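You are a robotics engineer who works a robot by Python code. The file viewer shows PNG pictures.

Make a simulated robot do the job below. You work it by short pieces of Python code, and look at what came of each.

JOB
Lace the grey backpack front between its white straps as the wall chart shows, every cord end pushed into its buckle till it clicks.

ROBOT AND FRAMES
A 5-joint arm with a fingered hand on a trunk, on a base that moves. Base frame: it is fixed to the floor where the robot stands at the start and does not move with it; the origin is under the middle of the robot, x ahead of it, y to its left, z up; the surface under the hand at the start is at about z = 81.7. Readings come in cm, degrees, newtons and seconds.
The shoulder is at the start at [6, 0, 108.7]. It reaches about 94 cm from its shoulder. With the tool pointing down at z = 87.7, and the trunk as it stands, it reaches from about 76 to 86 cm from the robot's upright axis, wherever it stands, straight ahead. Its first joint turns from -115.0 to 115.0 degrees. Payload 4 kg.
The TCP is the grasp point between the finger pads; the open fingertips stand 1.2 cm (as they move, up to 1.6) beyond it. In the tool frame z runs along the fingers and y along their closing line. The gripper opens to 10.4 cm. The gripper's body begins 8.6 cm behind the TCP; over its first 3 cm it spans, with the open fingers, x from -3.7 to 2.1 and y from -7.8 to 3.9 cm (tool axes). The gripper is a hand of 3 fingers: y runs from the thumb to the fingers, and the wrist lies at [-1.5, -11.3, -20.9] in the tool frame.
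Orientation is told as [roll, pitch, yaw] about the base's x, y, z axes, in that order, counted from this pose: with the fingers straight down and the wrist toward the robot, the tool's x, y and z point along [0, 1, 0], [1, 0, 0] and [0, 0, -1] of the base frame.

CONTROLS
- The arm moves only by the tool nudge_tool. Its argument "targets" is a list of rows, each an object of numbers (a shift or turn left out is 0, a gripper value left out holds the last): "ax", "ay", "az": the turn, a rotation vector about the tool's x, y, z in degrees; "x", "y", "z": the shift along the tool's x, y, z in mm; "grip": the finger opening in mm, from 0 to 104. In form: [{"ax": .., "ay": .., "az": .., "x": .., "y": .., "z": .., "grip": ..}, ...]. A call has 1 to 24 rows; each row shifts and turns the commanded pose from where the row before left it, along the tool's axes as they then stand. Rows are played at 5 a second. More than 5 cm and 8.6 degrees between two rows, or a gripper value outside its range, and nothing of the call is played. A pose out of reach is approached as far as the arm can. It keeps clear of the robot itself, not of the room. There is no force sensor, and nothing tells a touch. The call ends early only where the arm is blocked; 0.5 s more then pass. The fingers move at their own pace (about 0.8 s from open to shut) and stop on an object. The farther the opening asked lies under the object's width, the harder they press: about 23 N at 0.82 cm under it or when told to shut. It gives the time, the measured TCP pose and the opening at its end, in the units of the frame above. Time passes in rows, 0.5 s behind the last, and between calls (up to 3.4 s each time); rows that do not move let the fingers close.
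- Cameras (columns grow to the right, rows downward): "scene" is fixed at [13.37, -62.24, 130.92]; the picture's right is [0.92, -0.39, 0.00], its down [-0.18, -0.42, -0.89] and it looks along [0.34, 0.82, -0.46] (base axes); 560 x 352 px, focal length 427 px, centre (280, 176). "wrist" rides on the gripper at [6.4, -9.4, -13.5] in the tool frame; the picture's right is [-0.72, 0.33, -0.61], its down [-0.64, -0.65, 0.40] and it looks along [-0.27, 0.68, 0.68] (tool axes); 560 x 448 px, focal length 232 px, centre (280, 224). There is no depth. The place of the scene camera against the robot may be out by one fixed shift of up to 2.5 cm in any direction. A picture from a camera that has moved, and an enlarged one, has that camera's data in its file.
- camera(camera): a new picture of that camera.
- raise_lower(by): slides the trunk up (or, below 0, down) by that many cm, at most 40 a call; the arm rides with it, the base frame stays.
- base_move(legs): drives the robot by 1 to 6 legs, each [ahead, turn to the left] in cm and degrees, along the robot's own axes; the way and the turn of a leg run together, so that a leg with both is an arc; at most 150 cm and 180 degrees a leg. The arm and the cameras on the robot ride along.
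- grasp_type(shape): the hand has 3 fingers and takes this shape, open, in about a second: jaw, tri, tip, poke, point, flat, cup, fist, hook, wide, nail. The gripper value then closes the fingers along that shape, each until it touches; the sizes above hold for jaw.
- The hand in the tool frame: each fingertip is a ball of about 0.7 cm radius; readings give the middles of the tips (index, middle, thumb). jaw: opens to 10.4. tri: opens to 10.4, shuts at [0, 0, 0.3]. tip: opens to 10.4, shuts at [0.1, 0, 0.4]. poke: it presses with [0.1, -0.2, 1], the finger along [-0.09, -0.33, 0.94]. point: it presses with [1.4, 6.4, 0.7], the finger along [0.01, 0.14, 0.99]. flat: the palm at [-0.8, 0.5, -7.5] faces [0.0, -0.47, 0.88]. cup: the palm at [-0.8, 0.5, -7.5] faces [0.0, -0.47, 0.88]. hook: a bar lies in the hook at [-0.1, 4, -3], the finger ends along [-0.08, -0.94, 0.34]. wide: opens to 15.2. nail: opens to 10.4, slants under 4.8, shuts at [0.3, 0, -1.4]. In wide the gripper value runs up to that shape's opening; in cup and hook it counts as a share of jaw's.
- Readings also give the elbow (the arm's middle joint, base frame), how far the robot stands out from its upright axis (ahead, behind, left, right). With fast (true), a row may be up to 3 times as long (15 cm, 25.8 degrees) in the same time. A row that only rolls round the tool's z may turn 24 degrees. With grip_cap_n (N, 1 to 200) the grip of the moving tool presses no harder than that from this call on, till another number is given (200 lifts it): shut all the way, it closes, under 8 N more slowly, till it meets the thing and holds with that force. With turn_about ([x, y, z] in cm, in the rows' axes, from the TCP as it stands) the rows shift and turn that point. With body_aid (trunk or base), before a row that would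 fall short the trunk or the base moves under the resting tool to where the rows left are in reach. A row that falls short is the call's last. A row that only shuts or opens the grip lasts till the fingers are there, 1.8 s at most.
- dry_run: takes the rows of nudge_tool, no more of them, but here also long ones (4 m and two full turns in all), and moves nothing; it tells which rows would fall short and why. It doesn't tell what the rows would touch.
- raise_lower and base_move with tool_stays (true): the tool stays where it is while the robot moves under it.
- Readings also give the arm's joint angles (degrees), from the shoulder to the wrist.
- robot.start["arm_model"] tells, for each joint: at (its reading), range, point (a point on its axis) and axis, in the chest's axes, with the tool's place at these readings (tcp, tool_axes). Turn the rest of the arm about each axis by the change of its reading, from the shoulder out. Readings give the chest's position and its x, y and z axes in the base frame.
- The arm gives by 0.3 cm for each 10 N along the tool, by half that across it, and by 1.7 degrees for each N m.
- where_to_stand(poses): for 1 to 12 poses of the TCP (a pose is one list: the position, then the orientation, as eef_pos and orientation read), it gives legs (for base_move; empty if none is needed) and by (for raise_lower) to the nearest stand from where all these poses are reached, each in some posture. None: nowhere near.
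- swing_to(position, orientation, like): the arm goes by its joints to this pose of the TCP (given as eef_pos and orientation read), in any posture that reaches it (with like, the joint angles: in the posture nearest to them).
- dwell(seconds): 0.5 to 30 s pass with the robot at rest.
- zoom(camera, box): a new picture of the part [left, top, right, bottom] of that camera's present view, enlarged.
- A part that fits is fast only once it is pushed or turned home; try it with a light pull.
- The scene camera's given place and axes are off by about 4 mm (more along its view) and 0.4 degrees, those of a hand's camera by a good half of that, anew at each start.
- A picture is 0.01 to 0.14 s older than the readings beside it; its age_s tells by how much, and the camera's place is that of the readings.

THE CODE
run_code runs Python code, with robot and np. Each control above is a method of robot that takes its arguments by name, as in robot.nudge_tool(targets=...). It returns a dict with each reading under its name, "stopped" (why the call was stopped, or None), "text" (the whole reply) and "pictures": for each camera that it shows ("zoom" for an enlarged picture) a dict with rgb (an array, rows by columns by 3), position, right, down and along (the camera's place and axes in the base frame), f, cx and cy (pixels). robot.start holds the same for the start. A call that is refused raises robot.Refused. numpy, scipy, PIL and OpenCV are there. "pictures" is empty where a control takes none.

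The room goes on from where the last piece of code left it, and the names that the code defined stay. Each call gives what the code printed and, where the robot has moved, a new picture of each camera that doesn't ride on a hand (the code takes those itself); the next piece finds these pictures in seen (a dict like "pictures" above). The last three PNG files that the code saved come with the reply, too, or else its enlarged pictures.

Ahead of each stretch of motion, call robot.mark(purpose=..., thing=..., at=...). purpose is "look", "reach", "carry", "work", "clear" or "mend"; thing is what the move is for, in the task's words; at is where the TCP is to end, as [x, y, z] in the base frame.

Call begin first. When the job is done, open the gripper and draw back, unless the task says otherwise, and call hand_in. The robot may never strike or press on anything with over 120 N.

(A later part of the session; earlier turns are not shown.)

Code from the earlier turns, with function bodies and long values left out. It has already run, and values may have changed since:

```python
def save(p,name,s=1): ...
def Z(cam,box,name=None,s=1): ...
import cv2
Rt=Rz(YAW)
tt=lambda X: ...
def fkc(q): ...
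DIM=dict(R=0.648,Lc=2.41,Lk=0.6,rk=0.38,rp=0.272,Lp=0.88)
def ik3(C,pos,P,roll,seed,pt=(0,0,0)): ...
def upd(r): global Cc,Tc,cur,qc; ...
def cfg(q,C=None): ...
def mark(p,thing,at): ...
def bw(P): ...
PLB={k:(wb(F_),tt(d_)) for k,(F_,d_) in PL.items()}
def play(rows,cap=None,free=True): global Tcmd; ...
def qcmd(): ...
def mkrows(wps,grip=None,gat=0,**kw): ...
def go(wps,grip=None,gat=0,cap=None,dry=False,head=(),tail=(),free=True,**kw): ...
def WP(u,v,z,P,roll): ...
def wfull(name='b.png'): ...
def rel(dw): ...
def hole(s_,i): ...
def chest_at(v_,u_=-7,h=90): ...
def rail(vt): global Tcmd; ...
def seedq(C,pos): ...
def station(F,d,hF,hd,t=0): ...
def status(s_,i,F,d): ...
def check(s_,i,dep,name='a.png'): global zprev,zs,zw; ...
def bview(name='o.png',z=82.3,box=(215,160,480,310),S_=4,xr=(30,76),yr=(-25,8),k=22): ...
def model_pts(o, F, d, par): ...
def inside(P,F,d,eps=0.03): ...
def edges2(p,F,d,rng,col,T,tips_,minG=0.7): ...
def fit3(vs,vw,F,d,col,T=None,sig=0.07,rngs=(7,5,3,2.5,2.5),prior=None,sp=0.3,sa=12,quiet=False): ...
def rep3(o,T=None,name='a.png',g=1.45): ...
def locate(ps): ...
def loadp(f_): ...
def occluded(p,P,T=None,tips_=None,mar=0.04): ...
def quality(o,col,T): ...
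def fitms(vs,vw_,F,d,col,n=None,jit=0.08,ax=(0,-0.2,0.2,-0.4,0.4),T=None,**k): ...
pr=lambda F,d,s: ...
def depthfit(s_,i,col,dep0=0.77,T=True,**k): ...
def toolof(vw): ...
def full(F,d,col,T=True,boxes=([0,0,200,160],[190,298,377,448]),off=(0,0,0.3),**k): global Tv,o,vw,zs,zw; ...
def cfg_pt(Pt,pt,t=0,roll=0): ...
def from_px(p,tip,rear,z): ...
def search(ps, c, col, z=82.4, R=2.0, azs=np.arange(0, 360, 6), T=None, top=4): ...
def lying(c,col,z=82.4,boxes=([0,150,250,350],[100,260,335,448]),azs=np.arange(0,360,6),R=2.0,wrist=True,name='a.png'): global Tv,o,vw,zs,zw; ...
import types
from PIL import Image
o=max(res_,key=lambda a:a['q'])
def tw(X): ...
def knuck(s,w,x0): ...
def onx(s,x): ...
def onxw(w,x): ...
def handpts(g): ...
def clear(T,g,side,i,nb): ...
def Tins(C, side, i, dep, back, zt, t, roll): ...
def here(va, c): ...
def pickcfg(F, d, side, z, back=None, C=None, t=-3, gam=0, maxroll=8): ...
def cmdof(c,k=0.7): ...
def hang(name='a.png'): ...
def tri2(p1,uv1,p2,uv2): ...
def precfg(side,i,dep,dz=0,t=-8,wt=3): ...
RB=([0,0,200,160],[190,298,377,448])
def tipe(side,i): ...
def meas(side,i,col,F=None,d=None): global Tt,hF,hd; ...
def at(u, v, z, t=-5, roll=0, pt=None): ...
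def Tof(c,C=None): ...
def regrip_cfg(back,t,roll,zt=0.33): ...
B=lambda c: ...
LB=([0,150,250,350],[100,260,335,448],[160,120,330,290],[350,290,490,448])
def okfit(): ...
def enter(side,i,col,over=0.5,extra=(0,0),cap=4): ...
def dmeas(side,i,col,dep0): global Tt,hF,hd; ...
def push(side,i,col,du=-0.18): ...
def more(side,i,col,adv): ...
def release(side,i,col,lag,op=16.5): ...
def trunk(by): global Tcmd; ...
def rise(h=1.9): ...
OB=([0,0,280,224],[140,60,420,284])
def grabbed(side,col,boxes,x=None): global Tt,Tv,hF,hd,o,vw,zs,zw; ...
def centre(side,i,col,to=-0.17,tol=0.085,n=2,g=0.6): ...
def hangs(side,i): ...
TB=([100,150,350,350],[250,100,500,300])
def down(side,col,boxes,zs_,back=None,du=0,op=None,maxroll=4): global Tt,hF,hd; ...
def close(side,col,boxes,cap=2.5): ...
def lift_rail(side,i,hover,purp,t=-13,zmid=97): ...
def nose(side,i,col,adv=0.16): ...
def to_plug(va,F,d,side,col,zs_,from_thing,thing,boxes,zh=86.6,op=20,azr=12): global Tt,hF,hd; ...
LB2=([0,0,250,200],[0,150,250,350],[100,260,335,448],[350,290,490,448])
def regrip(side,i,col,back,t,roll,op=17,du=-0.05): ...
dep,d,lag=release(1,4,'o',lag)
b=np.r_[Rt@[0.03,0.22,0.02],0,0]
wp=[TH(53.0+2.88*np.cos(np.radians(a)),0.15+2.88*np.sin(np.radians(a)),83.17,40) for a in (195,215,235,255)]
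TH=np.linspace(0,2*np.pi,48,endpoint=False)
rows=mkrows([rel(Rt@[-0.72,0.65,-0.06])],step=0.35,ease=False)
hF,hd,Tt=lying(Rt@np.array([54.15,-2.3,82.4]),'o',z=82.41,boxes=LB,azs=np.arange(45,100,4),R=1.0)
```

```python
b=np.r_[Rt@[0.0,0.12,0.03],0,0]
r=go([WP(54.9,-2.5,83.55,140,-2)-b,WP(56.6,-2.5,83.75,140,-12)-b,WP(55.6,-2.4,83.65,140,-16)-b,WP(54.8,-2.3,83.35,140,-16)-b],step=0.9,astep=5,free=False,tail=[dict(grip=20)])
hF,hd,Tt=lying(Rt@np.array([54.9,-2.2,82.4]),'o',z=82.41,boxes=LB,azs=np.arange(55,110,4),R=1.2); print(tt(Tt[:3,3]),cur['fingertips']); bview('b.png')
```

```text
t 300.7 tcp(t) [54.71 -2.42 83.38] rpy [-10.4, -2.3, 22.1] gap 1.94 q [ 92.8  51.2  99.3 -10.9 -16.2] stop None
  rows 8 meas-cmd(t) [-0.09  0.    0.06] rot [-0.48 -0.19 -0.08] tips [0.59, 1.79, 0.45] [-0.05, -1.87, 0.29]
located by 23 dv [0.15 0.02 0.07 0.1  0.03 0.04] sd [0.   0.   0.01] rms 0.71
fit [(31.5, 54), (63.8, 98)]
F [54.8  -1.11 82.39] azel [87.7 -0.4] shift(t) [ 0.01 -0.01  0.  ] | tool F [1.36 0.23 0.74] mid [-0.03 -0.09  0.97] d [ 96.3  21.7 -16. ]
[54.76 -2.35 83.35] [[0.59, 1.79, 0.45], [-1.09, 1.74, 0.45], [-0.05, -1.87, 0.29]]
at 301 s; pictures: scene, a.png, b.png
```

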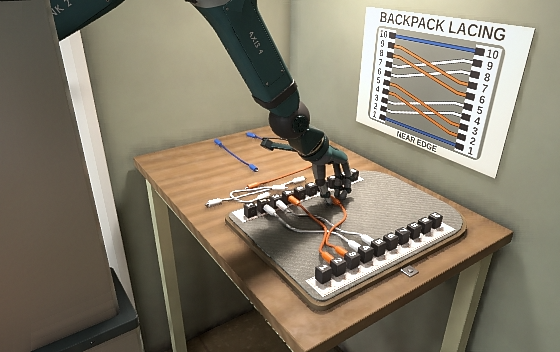

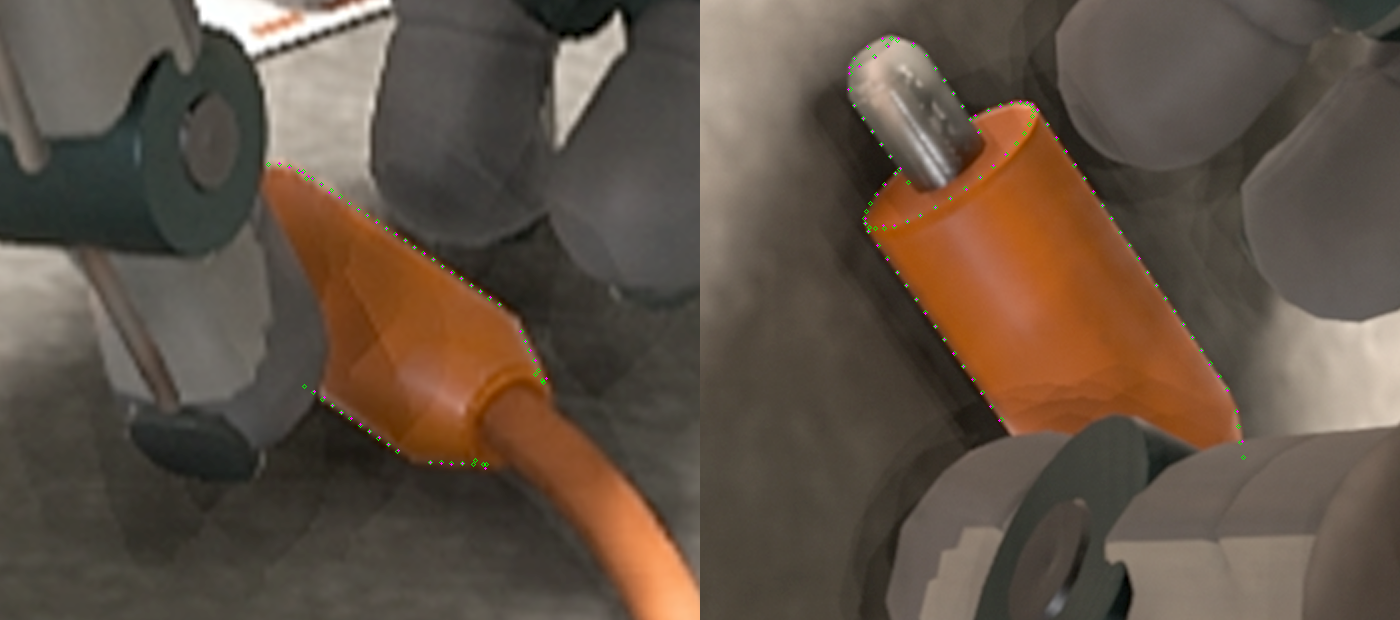

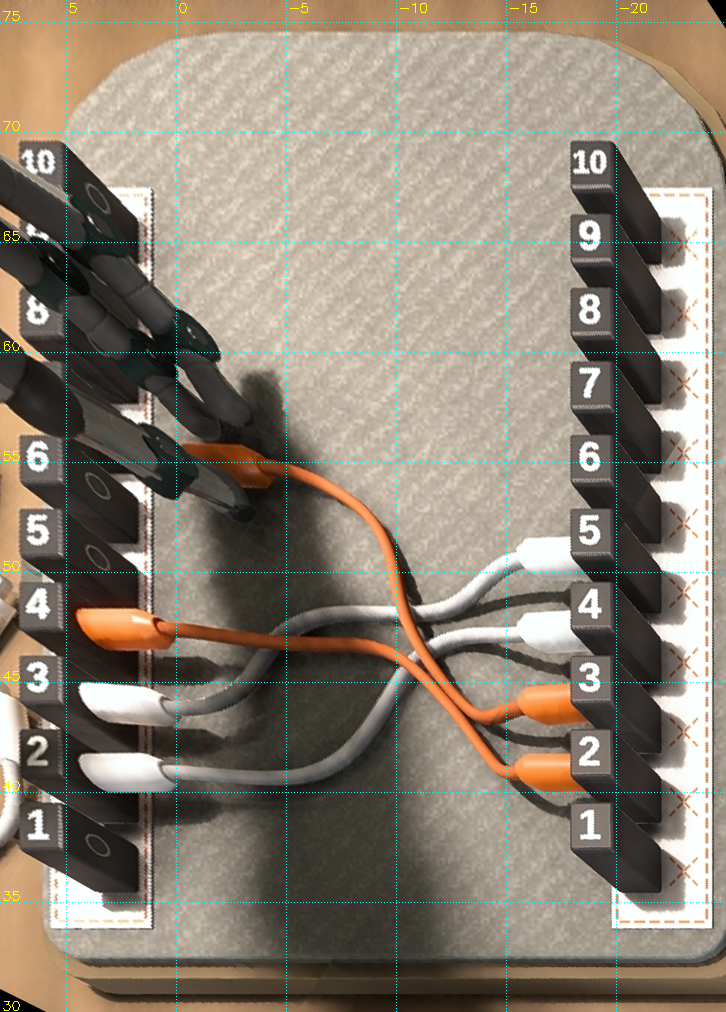

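```python
cp=pickcfg(o['F'],o['d'],1,82.96,maxroll=3); c=cmdof(cp,0.6); c[2]=82.97; cm=(cfg(qcmd())+c)/2; cm[2]=83.25
mark('reach','free plug of the orange cord for L5',c)
r=go([cm,c],step=1,astep=6,ease=False,free=False)
hF,hd,Tt=full(o['F'],o['d'],'o',boxes=LB); print(tt(Tt[:3,3]))
if okfit() and abs((hF-1.45*hd)[1])<0.4: close(1,'o',LB)
def goodgrip():
    m=hF-1.45*hd; ok=okfit() and m[2]<0.775 and abs(hd[1])<0.13; print('grip ok',ok); return ok
if goodgrip():
    c5,c6=precfg(1,5,-1.0,0.5,t=-1),precfg(1,5,-0.4,-0.02,t=-1); print(precfg.m,tt(c6[:3]),c6[3:]); c5[:3]+=Rt@[1.2,0,0]
    mark('work','orange cord end into buckle L5',c6)
    r=go([rel(Rt@[-0.6,0.2,1.0]),c5,c6],step=1.5)
    meas(1,5,'o')
    if centre(1,5,'o',tol=0.09,g=0.7): enter(1,5,'o',over=0.48)
```

```text
pick roll 0 in-hand yaw -1.2 err 0.00
t 301.7 tcp(t) [54.74 -2.36 83.08] rpy [0.0, -3.0, 8.3] gap 1.93 q [ 93.8  51.6  99.5 -11.3   0. ] stop None
  rows 3 meas-cmd(t) [0.   0.04 0.11] rot [-0.02  0.   -0.03] tips [0.59, 1.79, 0.45] [-0.06, -1.78, 0.29]
located by 15 dv [ 0.03 -0.06 -0.03  0.05  0.05 -0.05] sd [0.   0.01 0.01] rms 0.47
fit [(33.8, 61), (50.7, 101)] q 60 sd [0.01 0.01 0.01 0.26 0.27]
F [54.79 -1.12 82.38] azel [87.7 -0.7] shift(t) [ 0. -0. -0.] | tool F [ 1.24 -0.05  0.71] mid [-0.21 -0.02  0.69] d [100.   -2.3   1.2]
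[54.73 -2.36 83.09]
t 303.0 tcp(t) [54.76 -2.32 83.1 ] rpy [-0.2, -3.1, 8.4] gap 0.54 q [ 93.8  51.6  99.5 -11.3  -0.1] stop None
  rows 1 meas-cmd(t) [0.01 0.09 0.13] rot [-0.12 -0.19 -0.13] tips [0.54, 1.14, 0.47] [-0.05, -1.18, 0.25]
located by 15 dv [ 0.04 -0.06 -0.03  0.06  0.05 -0.04] sd [0.   0.01 0.01] rms 0.49
fit [(25.3, 51), (43.6, 83)] q 49 sd [0.02 0.01 0.02 0.27 0.31]
fit [(26.7, 51), (43.6, 83)] q 50 sd [0.02 0.01 0.02 0.28 0.32]
fit [(25.0, 52), (43.7, 83)] q 48 sd [0.02 0.01 0.02 0.27 0.3 ]
F [54.79 -1.12 82.35] azel [87.  -0.7] shift(t) [ 0. -0. -0.] | tool F [ 1.19 -0.06  0.75] mid [-0.26 -0.05  0.73] d [100.   -1.    1.2]
[54.74 -2.31 83.11] [54.74 -2.4  82.97] [[0.54, 1.14, 0.47], [-1.13, 1.05, 0.29], [-0.05, -1.18, 0.25]]
grip ok True
1.0197904640731448 [49.56 -0.27 84.08] [142.    -0.25]
t 304.4 tcp(t) [49.57  0.02 84.01] rpy [-0.1, -1.3, 10.3] gap 0.54 q [ 91.8  45.6 110.3 -14.3  -0.1] stop None
  rows 6 meas-cmd(t) [ 0.01  0.3  -0.07] rot [-0.3   0.06  0.02] tips [0.54, 1.14, 0.47] [0.02, -1.33, 0.28]
located by 20 dv [ 0.02 -0.03  0.04  0.08  0.05 -0.02] sd [0.   0.   0.01] rms 0.61
fit [(23.5, 57), (39.3, 73)] q 43 sd [0.02 0.01 0.02 0.28 0.33]
F [49.64  1.1  83.25] azel [87.7 -1.7] shift(t) [0. 0. 0.] | tool F [ 1.14 -0.05  0.84] mid [-0.31 -0.07  0.8 ] d [100.    1.3   2.9]
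pin tip: du 0.12 dz -0.10 depth -0.22  angle 2.9
  true-cmd [0.07 0.14 0.04] [[0.54, 1.14, 0.47], [-1.13, 1.05, 0.29], [0.02, -1.33, 0.28]]
t 304.9 tcp(t) [49.59 -0.06 84.1 ] rpy [-0.1, -1.2, 10.3] gap 0.54 q [ 91.7  45.4 110.4 -14.2   0. ] stop None
  rows 1 meas-cmd(t) [ 0.1   0.07 -0.02] rot [-0.14  0.02  0.08] tips [0.54, 1.14, 0.47] [0.02, -1.33, 0.28]
located by 20 dv [-0.01  0.05 -0.02  0.05 -0.06 -0.06] sd [0.   0.   0.01] rms 0.68
fit [(22.8, 57), (36.3, 73)] q 40 sd [0.02 0.01 0.02 0.3  0.4 ]
F [49.52  1.17 83.38] azel [88.2 -0.8] shift(t) [-0.  0. -0.] | tool F [ 1.15 -0.08  0.79] mid [-0.3  -0.08  0.77] d [100.    0.5   1.4]
pin tip: du -0.01 dz 0.04 depth -0.15  angle 2.0
  true-cmd [0.06 0.15 0.06] [[0.54, 1.14, 0.47], [-1.13, 1.05, 0.29], [0.02, -1.33, 0.28]]
t 305.8 tcp(t) [49.5   0.35 84.09] rpy [-0.2, -1.4, 11.1] gap 0.64 q [ 91.2  45.3 110.5 -14.2  -0.4] stop None
  rows 3 meas-cmd(t) [ 0.04 -0.14  0.  ] rot [-0.34 -0.09 -0.07] tips [0.61, 0.95, 0.45] [-0.1, -1.2, 0.2]
located by 20 dv [-0.07 -0.06 -0.11  0.07  0.03 -0.01] sd [0.   0.01 0.01] rms 0.74
fit [(23.8, 55), (32.5, 55)] q 40 sd [0.02 0.01 0.02 0.3  0.33]
F [49.54  1.48 83.34] azel [87.2 -4.1] shift(t) [ 0. -0. -0.] | tool F [ 1.03 -0.03  0.85] mid [-0.42 -0.08  0.76] d [99.7  3.4  6.7]
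pin tip: du 0.03 dz -0.05 depth 0.16  angle 4.9
  true-cmd [ 0.07 -0.04  0.11] [[0.61, 0.95, 0.45], [-1.13, 1.05, 0.29], [-0.1, -1.2, 0.2]]
at 306 s; pictures: scene, a.png
```

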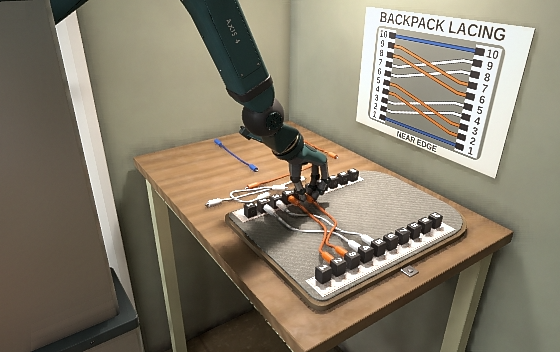

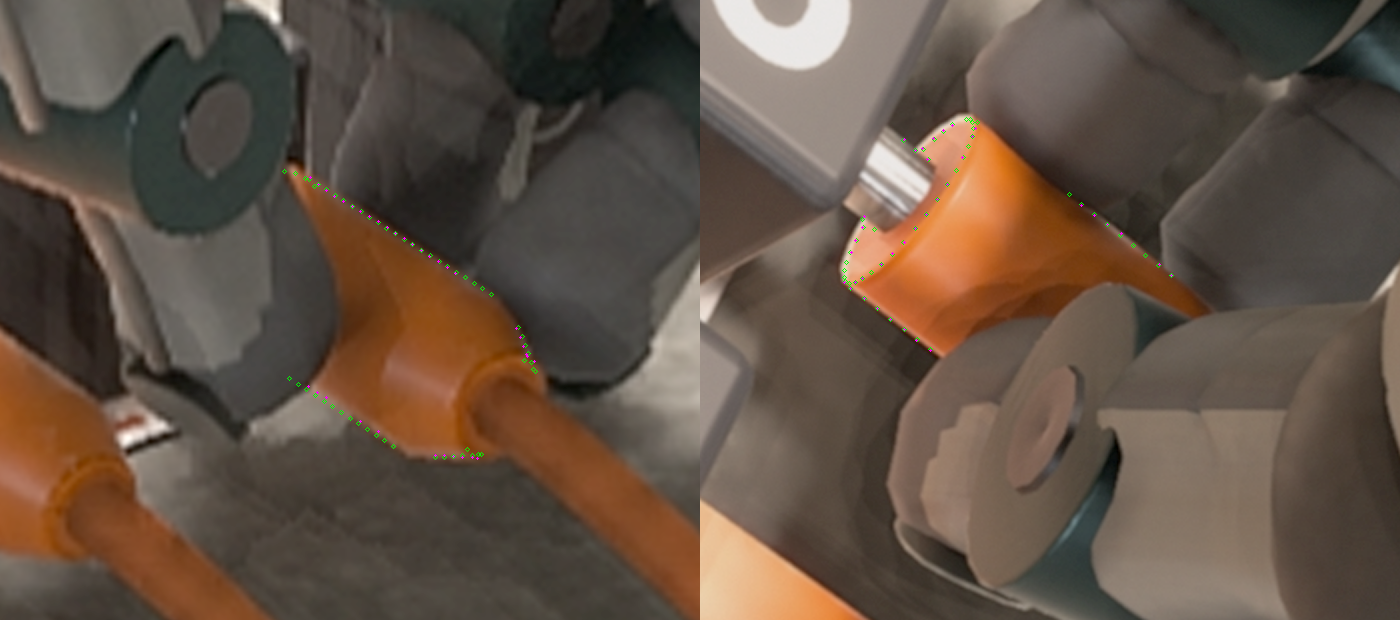

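```python
def finish(side,i,col,back,t,roll,du):
    global lag
    if okfit() and tipe(side,i)[1]<0.165: nose(side,i,col,0.12+max(0,0.16-tipe(side,i)[1])*1.3)
    if not(okfit() and tipe(side,i)[1]>0.14): return False
    regrip(side,i,col,back,t,roll)
    if not hangs(side,i): return False
    dep,d,lag=push(side,i,col,du=du); return dep
dep=finish(1,5,'o',1.85,1,4,-0.2)
if dep>0.8: dep,d,lag=release(1,5,'o',lag)
```

```text
t 306.5 tcp(t) [49.49  0.54 84.13] rpy [-0.2, -1.4, 11.2] gap 0.63 q [ 91.1  45.4 110.5 -14.3  -0.3] stop None
  rows 1 meas-cmd(t) [-0.02 -0.07  0.11] rot [-0.34 -0.11 -0.03] tips [0.55, 1.07, 0.41] [-0.1, -1.2, 0.2]
located by 20 dv [ 0.07  0.02 -0.15  0.02 -0.07 -0.08] sd [0.   0.01 0.01] rms 0.74
fit [(23.0, 56), (34.3, 57)] q 40 sd [0.02 0.01 0.02 0.34 0.4 ]
F [49.54  1.53 83.32] azel [86.9 -2.5] shift(t) [-0.  0. -0.] | tool F [ 0.99 -0.01  0.83] mid [-0.45 -0.07  0.77] d [99.8  4.1  4.1]
pin tip: du 0.03 dz -0.05 depth 0.21  angle 4.0
  true-cmd [ 0.01 -0.07  0.13] [[0.55, 1.07, 0.41], [-1.13, 1.05, 0.29], [-0.1, -1.2, 0.2]]
clear {'buckle': 1.42, -1: 0.05, 1: -0.06}
t 308.4 tcp(t) [49.54 -0.37 83.69] rpy [2.4, 0.9, 6.8] gap 1.4 q [ 92.3  45.9 109.2 -11.3   3.9] stop None
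  rows 4 meas-cmd(t) [ 0.1  -0.04  0.08] rot [-0.18  0.03 -0.19] tips [0.58, 1.57, 0.55] [-0.02, -1.65, 0.22]
located by 18 dv [-0.13 -0.06  0.02  0.06 -0.07 -0.12] sd [0.   0.01 0.01] rms 0.63
fit [(21.1, 51), (34.7, 83)] q 36 sd [0.02 0.01 0.02 0.31 0.34]
F [49.48  1.56 83.37] azel [87.5  2.8] shift(t) [-0. -0. -0.] | tool F [ 1.84 -0.12  0.48] mid [ 0.4  -0.05  0.5 ] d [99.9 -4.7 -0.9]
pin tip: du -0.03 dz 0.09 depth 0.23  angle 3.8
  true-cmd [0.01 0.02 0.17] [[0.58, 1.57, 0.55], [-1.19, 1.52, 0.44], [-0.02, -1.65, 0.22]]
t 309.5 tcp(t) [49.32 -0.37 83.62] rpy [2.4, 0.9, 6.6] gap 0.51 q [ 92.3  46.1 109.3 -11.6   3.9] stop None
  rows 2 meas-cmd(t) [-0.08 -0.04  0.1 ] rot [-0.18  0.05 -0.  ] tips [0.69, 0.95, 0.43] [0.05, -1.22, 0.31]
t 310.9 tcp(t) [49.25  0.54 83.74] rpy [2.4, 0.8, 7.7] gap 0.3 q [ 91.3  45.9 109.6 -11.7   3.8] stop None
  rows 5 meas-cmd(t) [-0.04 -0.33  0.11] rot [-0.29  0.06  0.11] tips [0.32, 1.16, 0.44] [-0.25, -0.97, 0.27]
located by 18 dv [ 0.03 -0.07 -0.2   0.05 -0.06 -0.09] sd [0.   0.01 0.01] rms 0.69
fit [(20.3, 33), (13.1, 29)] q 24 sd [0.02 0.1  0.03 1.23 1.46]
F [49.52  2.19 83.32] azel [85.3  1.6] shift(t) [-0.01  0.   -0.01] | tool F [1.64 0.06 0.47] mid [0.19 0.05 0.45] d [100.    0.9   1.2]
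pin tip: du 0.04 dz 0.01 depth 0.87  angle 5.0
  true-cmd [ 0.05 -0.32  0.09] [[0.32, 1.16, 0.44], [-1.15, 1.01, 0.4], [-0.25, -0.97, 0.27]]
t 312.6 tcp(t) [49.35  0.44 83.76] rpy [2.1, 0.7, 7.7] gap 1.71 q [ 91.5  45.9 109.4 -11.5   3.6] stop None
  rows 4 meas-cmd(t) [0.02 0.01 0.13] rot [-0.37 -0.29 -0.3 ] tips [0.61, 1.57, 0.33] [0.0, -1.47, 0.3]
located by 18 dv [ 0.01 -0.02  0.02  0.04 -0.07 -0.1 ] sd [0.   0.01 0.01] rms 0.54
fit [(24.3, 53), (16.4, 40)] q 27 sd [0.02 0.02 0.02 0.52 0.55]
F [49.53  2.13 83.35] azel [85.4  0. ] shift(t) [ 0. -0. -0.] | tool F [1.64 0.05 0.48] mid [0.19 0.04 0.43] d [99.9  0.7  3.6]
pin tip: du 0.05 dz 0.03 depth 0.81  angle 4.6
  true-cmd [0.05 0.05 0.14] [[0.61, 1.57, 0.33], [-1.07, 1.61, 0.4], [0.0, -1.47, 0.3]]
at 313 s; pictures: scene, a.png
```

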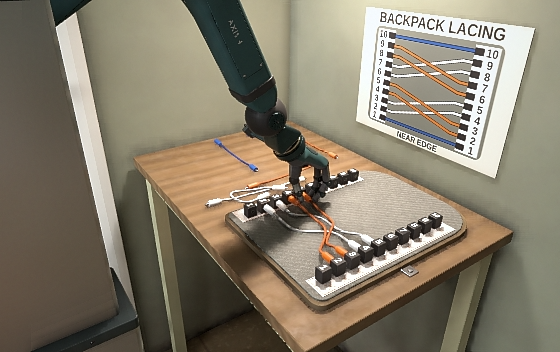

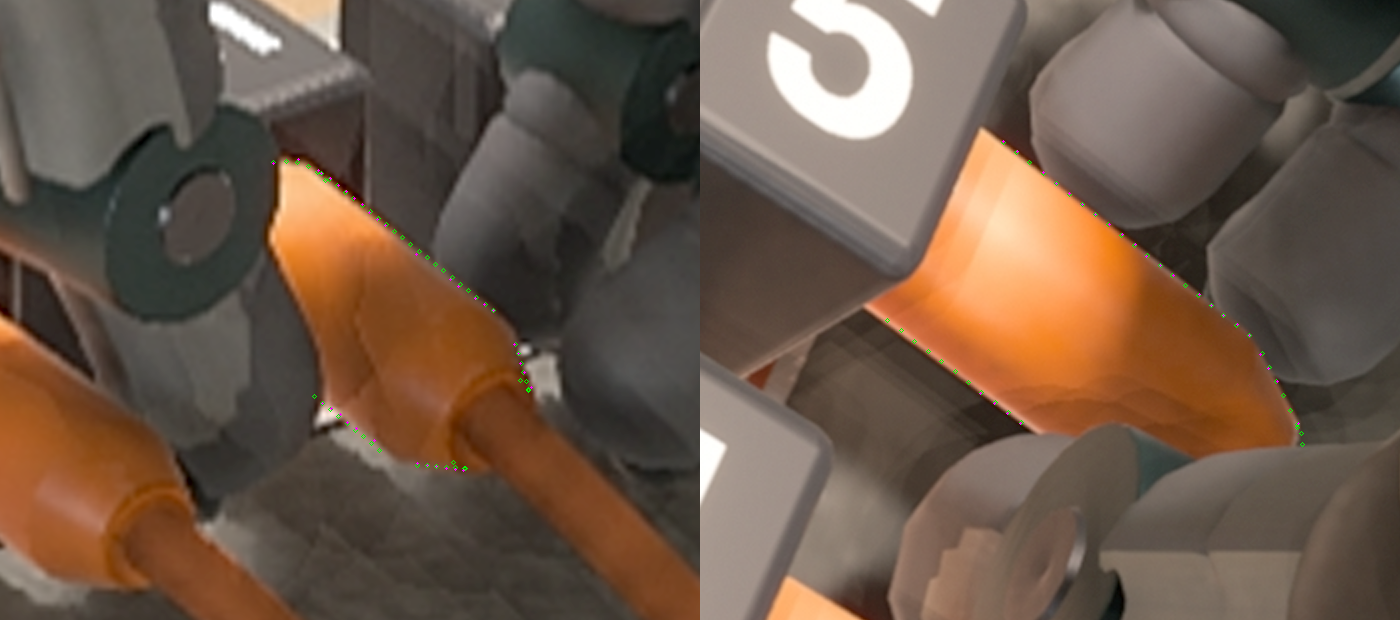

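```python
F,d=bw(PLB['b1R'][0]),Rt@PLB['b1R'][1]
to_plug(12,F,d,-1,'b',81.19,'orange cord end in L5','blue cord for L1-R1',TB)
zz=Z('scene',[245,190,330,235]); save(zz,'b.png',2)
zz=Z('scene',[305,225,390,275]); save(zz,'c.png',2)
```

```text
pick roll 0 in-hand yaw -5.2 err 0.00
t 314.5 tcp(t) [49.82  7.11 86.52] rpy [-0.1, -3.2, 17.6] gap 2.1 q [ 84.6  42.5 111.  -13.7  -0.1] stop None
  rows 4 meas-cmd(t) [-0.25  0.11 -0.07] rot [-0.22 -0.08 -0.31] tips [0.56, 1.71, 0.41] [0.06, -1.76, 0.3]
base [-7.1  12.44 90.3 ] asked 12 -0.1 meas-cmd [-0.09  0.17  0.03]
t 316.3 tcp(t) [49.8  25.67 86.57] rpy [-0.1, -3.2, 17.7] gap 2.1 q [ 84.6  42.5 111.  -13.7  -0.1] stop None
located by 9 dv [-0.   -0.05 -0.01 -0.03  0.01  0.09] sd [0.05 0.05 0.05] rms 0.47
fit [(73.5, 115), (37.5, 86)]
F [50.13 22.92 80.65] azel [-90.2  -0.4] shift(t) [-0.    0.   -0.03] | tool F [-2.79 -0.29  5.95] mid [-1.35 -0.14  5.94] d [-99.4 -10.5   0.3]
at 316 s; pictures: scene, a.png, b.png, c.png
```

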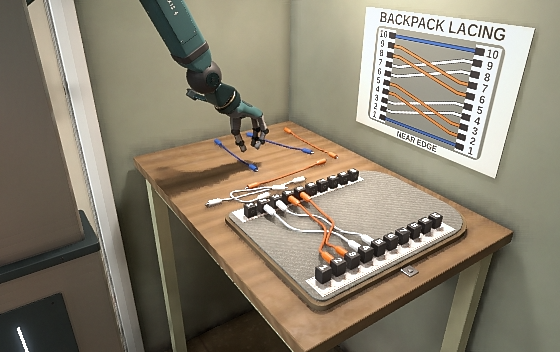

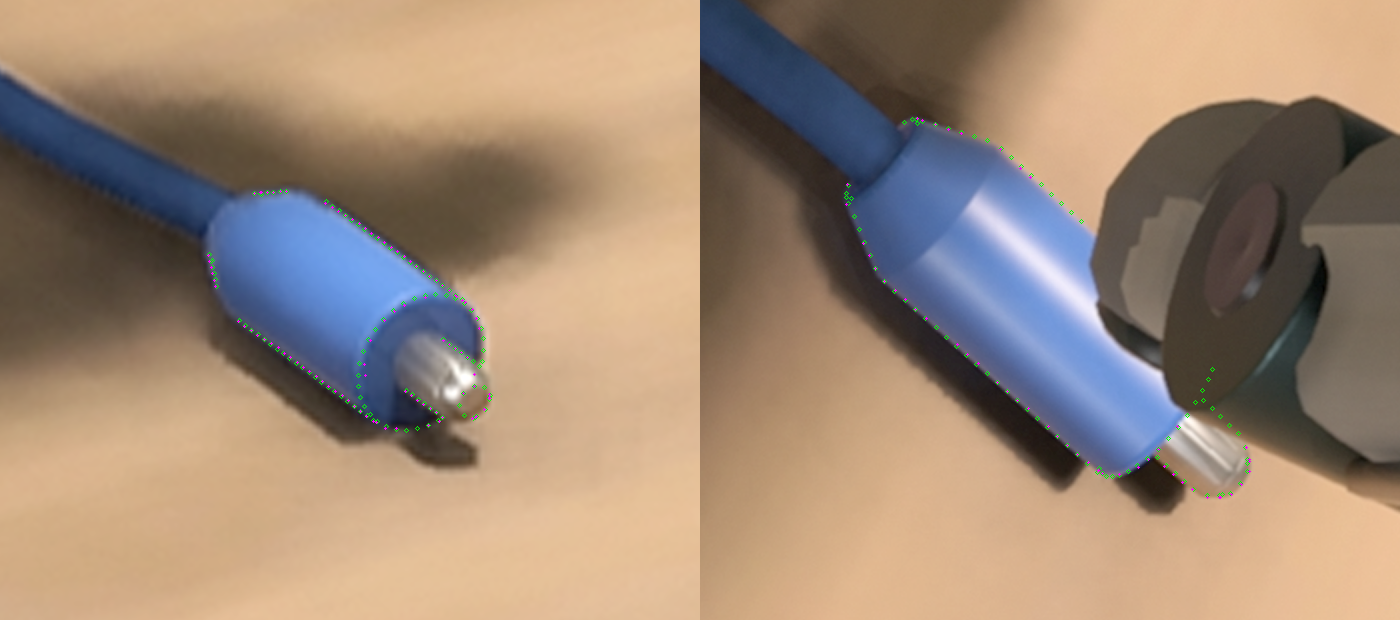

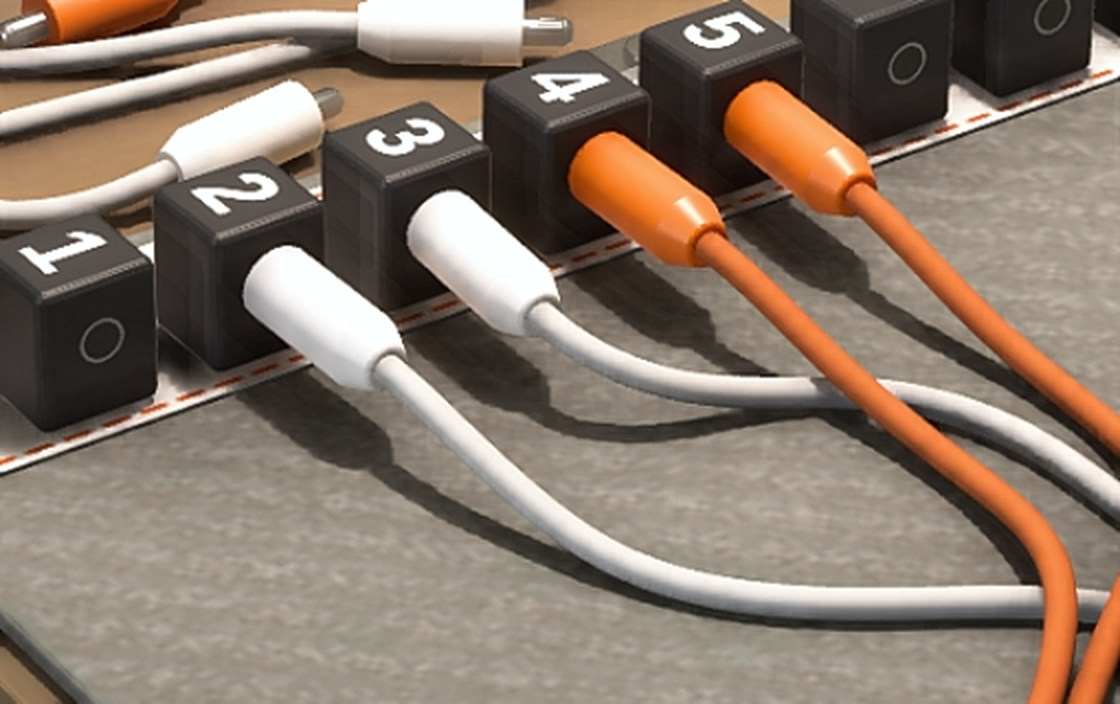

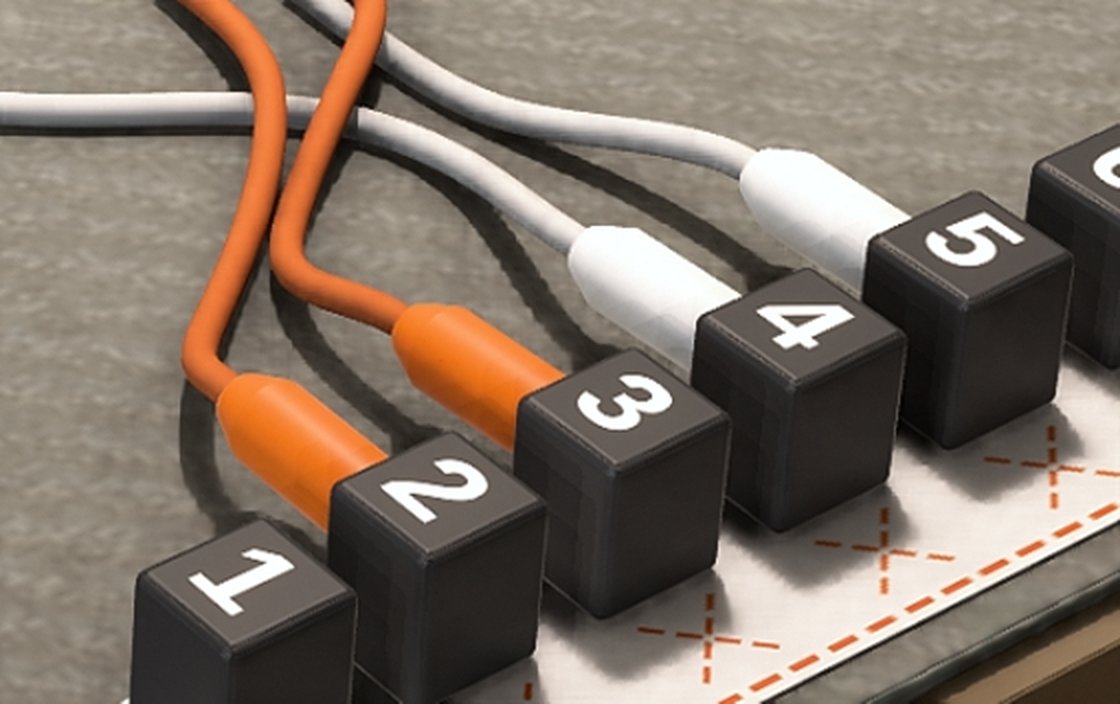

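```python
def lift_rail(side,i,hover,purp,t=-13,ztop=109.3):
    H,dH=hole(side,i); va,m=station(H+(0.17-.88)*dH,dH,hF,hd,t=t); print(va,m)
    ctop=here(va,WP(*hover,ztop,140,0))
    c0=cfg(qcmd()); c1=c0.copy(); c1[2]+=3; c2=(c0+ctop)/2; c2[:2]=c0[:2]+0.8*(ctop[:2]-c0[:2]); c2[2]=ztop-12
    mark('carry',purp,H-2.8*dH+[0,0,0.7])
    go([c1,c2,ctop],step=3.0,free=False); rail(va-0.3)
down(-1,'b',TB,81.19,back=1.7)
if okfit() and abs((hF-1.45*hd)[1])<0.4: close(-1,'b',TB)
if goodgrip():
    H,dH=hole(-1,1); va,m=station(H+(0.17-.88)*dH,dH,hF,hd,t=-13); print(va,m)
```

```text
pick roll 0 in-hand yaw -4.9 err 0.00
t 317.7 tcp(t) [50.09 24.51 81.3 ] rpy [-0.1, -3.1, 16.8] gap 2.15 q [ 85.6  50.5 107.8 -18.4  -0.3] stop None
  rows 5 meas-cmd(t) [-0.03 -0.03  0.11] rot [-0.12 -0.05 -0.32] tips [0.56, 1.71, 0.41] [0.06, -1.76, 0.3]
located by 9 dv [-0.   -0.01  0.06  0.08  0.06 -0.  ] sd [0.05 0.05 0.05] rms 0.42
fit [(55.2, 106), (29.2, 55)] q 60 sd [0.02 0.05 0.03 0.37 0.37]
F [50.17 22.96 80.62] azel [-89.4  -1. ] shift(t) [-0.   -0.01 -0.02] | tool F [-1.64 -0.19  0.71] mid [-0.19 -0.09  0.68] d [-99.7  -7.3   1.7]
[50.19 24.61 81.33] [50.13 24.54 81.19] [[0.56, 1.71, 0.41], [-1.12, 1.71, 0.43], [0.06, -1.76, 0.3]]
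t 318.9 tcp(t) [50.07 24.51 81.3 ] rpy [-0.1, -3.1, 16.8] gap 0.91 q [ 85.6  50.5 107.8 -18.4  -0.3] stop None
  rows 1 meas-cmd(t) [-0.05 -0.03  0.11] rot [-0.12 -0.05 -0.32] tips [0.57, 1.12, 0.39] [0.03, -1.37, 0.38]
located by 9 dv [-0.01 -0.01  0.06  0.08  0.06 -0.01] sd [0.05 0.05 0.05] rms 0.50
fit [(45.2, 101), (21.2, 42)] q 45 sd [0.02 0.05 0.03 0.5  0.46]
fit [(50.2, 102), (22.1, 42)] q 51 sd [0.02 0.05 0.03 0.47 0.44]
fit [(19.5, 104), (18.7, 38)] q 17 sd [0.02 0.05 0.03 0.59 0.43]
F [50.13 22.94 80.6 ] azel [-89.1  -0.7] shift(t) [-0.02  0.02  0.01] | tool F [-1.68 -0.21  0.74] mid [-0.24 -0.11  0.72] d [-99.8  -6.9   1.2]
[50.15 24.64 81.35] [50.13 24.54 81.19] [[0.57, 1.12, 0.39], [-1.1, 1.03, 0.37], [0.03, -1.37, 0.38]]
grip ok True
-26.575039639005073 0.0002743327453854315
at 319 s; pictures: scene, a.png
```

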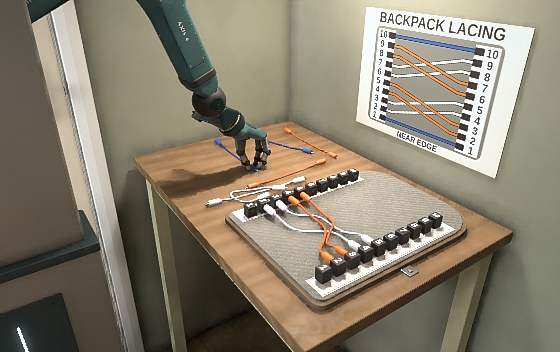

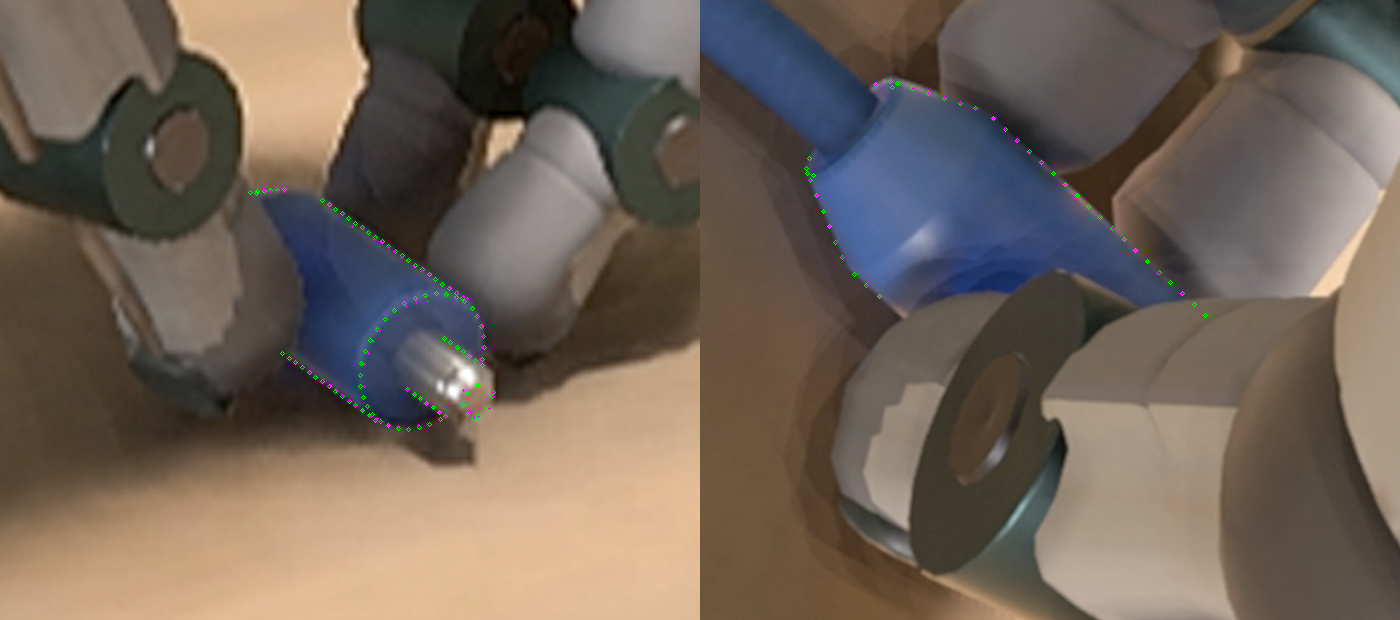

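```python
print(DIM, RB, LB, LB2, TB, OB)
r=robot.camera(camera='scene'); Image.fromarray(cv2.resize(r['pictures']['scene']['rgb'],None,fx=2.2,fy=2.2,interpolation=cv2.INTER_CUBIC)).save('a.png')
wfull('b.png')
```

```text
{'R': 0.648, 'Lc': 2.41, 'Lk': 0.6, 'rk': 0.38, 'rp': 0.272, 'Lp': 0.88} ([0, 0, 200, 160], [190, 298, 377, 448]) ([0, 150, 250, 350], [100, 260, 335, 448], [160, 120, 330, 290], [350, 290, 490, 448]) ([0, 0, 250, 200], [0, 150, 250, 350], [100, 260, 335, 448], [350, 290, 490, 448]) ([100, 150, 350, 350], [250, 100, 500, 300]) ([0, 0, 280, 224], [140, 60, 420, 284])
at 319 s; pictures: a.png, b.png
```

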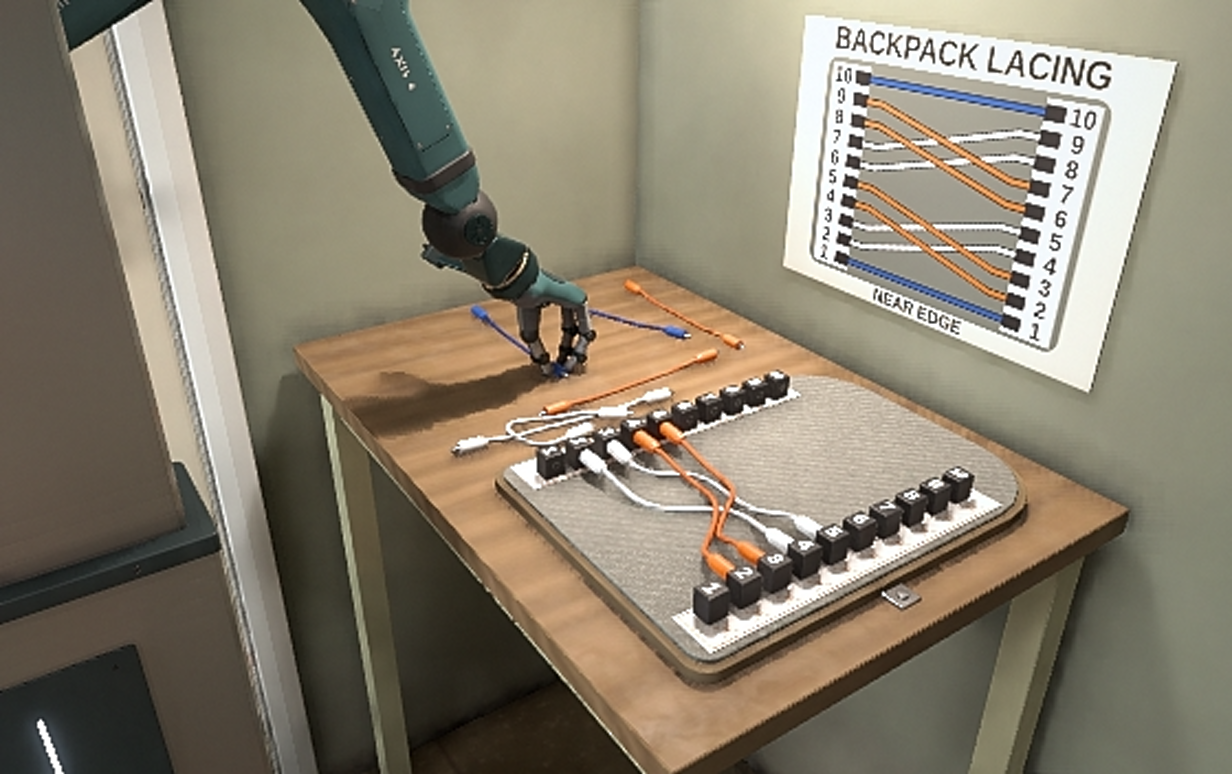

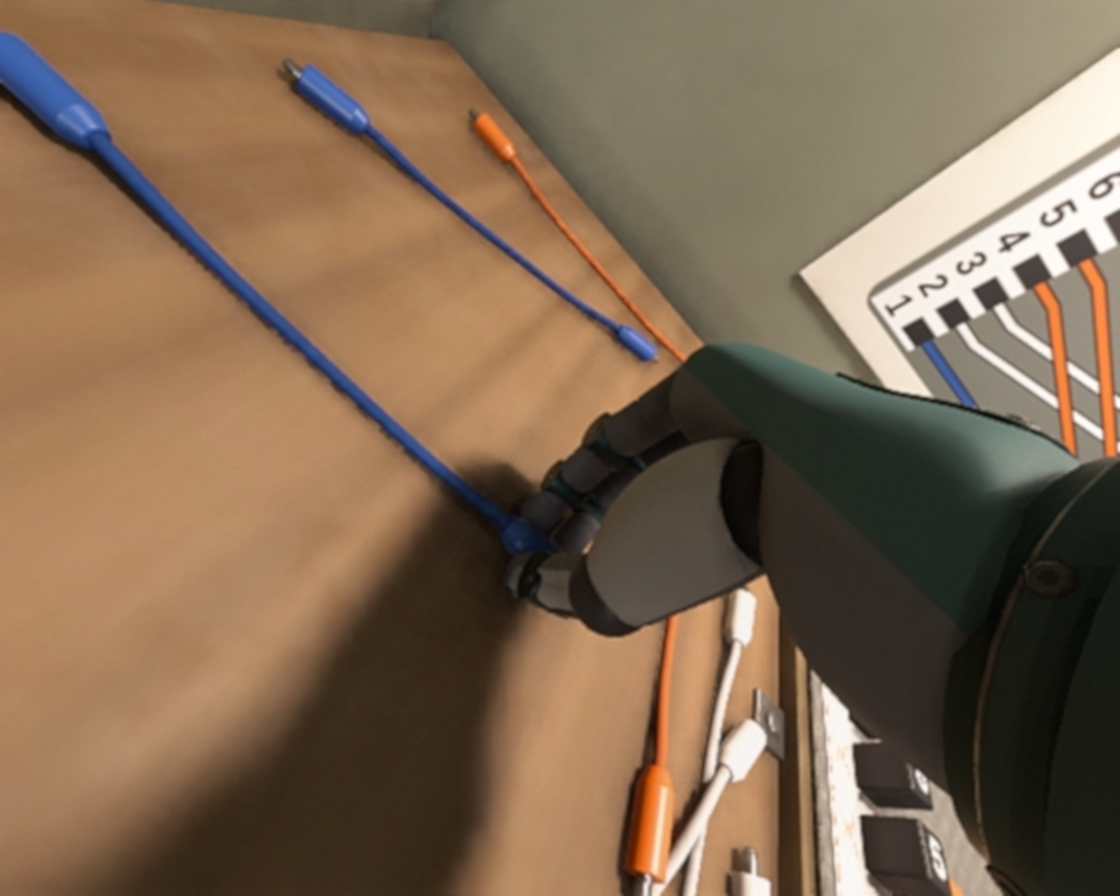

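```python
H,dH=hole(-1,1); va,m=station(H+(0.17-.88)*dH,dH,hF,hd,t=-13); print(va,m)
C_=chest_at(va-0.3)
for p in [(36.3,-2.4,107.5,140),(36.3,-2.4,103,140),(35.5,-8,100,138),(36.5,-13,96,135),(39,-16.5,91,132),(39,-17,88,130),(36.75,-16.8,86,130)]:
    X=Rt@np.array(p[:3]); q,e=ik3(C_,X,p[3],0,seedq(C_,X),pt=(0,0,0)); T=C_@fkc(q); print(p,np.round(q,1),round(e,3),tt(T[:3,0]))
bview('o.png')
```

```text
-26.575039639005073 0.0002743327453854315
(36.3, -2.4, 107.5, 140) [ 68.7   2.8 128.1   9.1   0. ] 0.0 [-0.36  0.93 -0.  ]
(36.3, -2.4, 103, 140) [ 68.7   8.1 130.8   1.1   0. ] 0.0 [-0.36  0.93 -0.  ]
(35.5, -8, 100, 138) [ 75.1   8.5 138.3  -8.8   0. ] 0.0 [-0.26  0.97 -0.  ]
(36.5, -13, 96, 135) [ 81.7  15.3 141.4 -21.7   0. ] 0.0 [-0.14  0.99 -0.  ]
(39, -16.5, 91, 132) [ 86.4  27.4 138.8 -34.1   0. ] 0.0 [-0.06  1.   -0.  ]
(39, -17, 88, 130) [ 87.1  34.  138.6 -42.6   0. ] 0.0 [-0.05  1.   -0.  ]
(36.75, -16.8, 86, 130) [ 86.7  37.4 141.3 -48.6   0. ] 0.0 [-0.06  1.   -0.  ]
at 319 s; pictures: o.png
```

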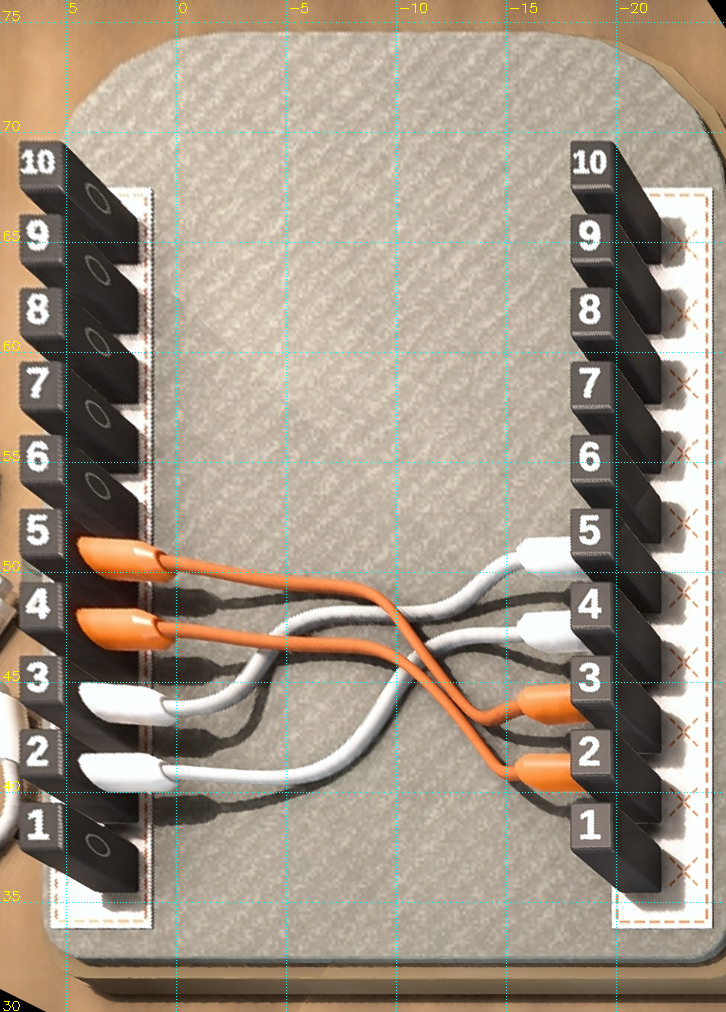

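```python
lift_rail(-1,1,(36.6,-2.4),'blue cord for L1-R1',ztop=107.5)
```

```text
-26.575039639005073 0.0002743327453854315
t 322.5 tcp(t) [ 36.46  36.91 107.52] rpy [-0.1, -3.0, 33.1] gap 0.83 q [ 69.1   3.1 127.4   9.4  -0.1] stop None
  rows 13 meas-cmd(t) [-0.06 -0.02  0.02] rot [-0.01 -0.09 -0.15] tips [0.57, 1.12, 0.39] [0.01, -1.33, 0.32]
base [ -7.14 -27.06  89.58] asked -26.9 -0.6 meas-cmd [0.18 0.01 0.24]
t 325.7 tcp(t) [ 36.81  -3.2  107.72] rpy [-0.1, -3.1, 32.4] gap 0.83 q [ 69.2   3.1 127.3   9.4  -0.1] stop None
at 326 s; pictures: scene
```

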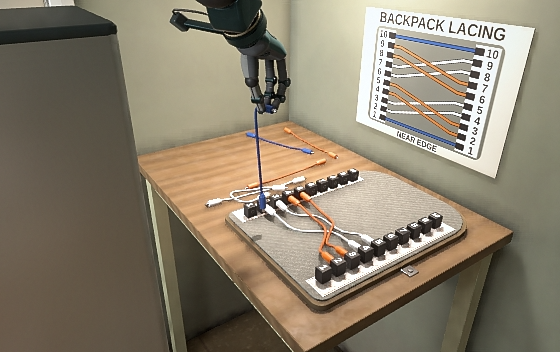

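```python
z1,z2=hang('a.png'); print(tt(Tc[:3,3]),tt(Tc[:3,3]+Tc[:3,0]*3.3), cur['finger_gap'])
```

```text
[ 36.81  -3.2  107.72] [ 35.65  -0.11 107.71] 0.83
at 328 s; pictures: a.png
```

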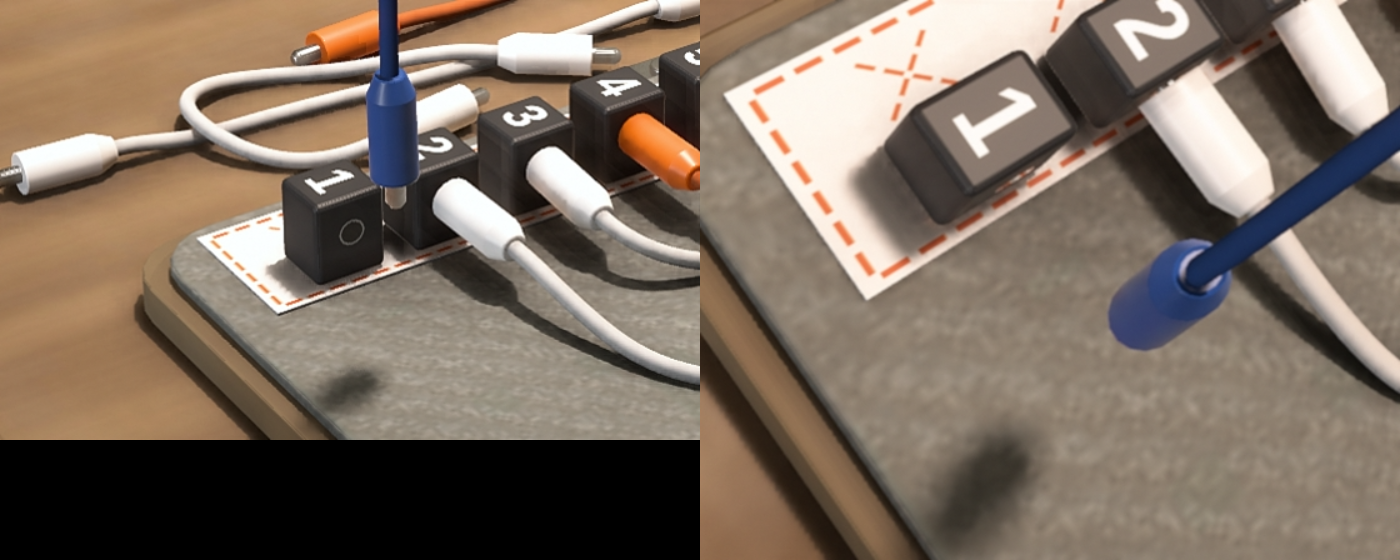

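```python
X,e=tri2(z1,np.array([394,180])/1.25,z2,np.array([1143-700,318])/1.25); print(tt(X),e)
z1,z2=hang('a.png')
```

```text
[36.   -1.16 86.85] [-4.68  1.88  2.83 -0.65]
at 328 s; pictures: a.png
```

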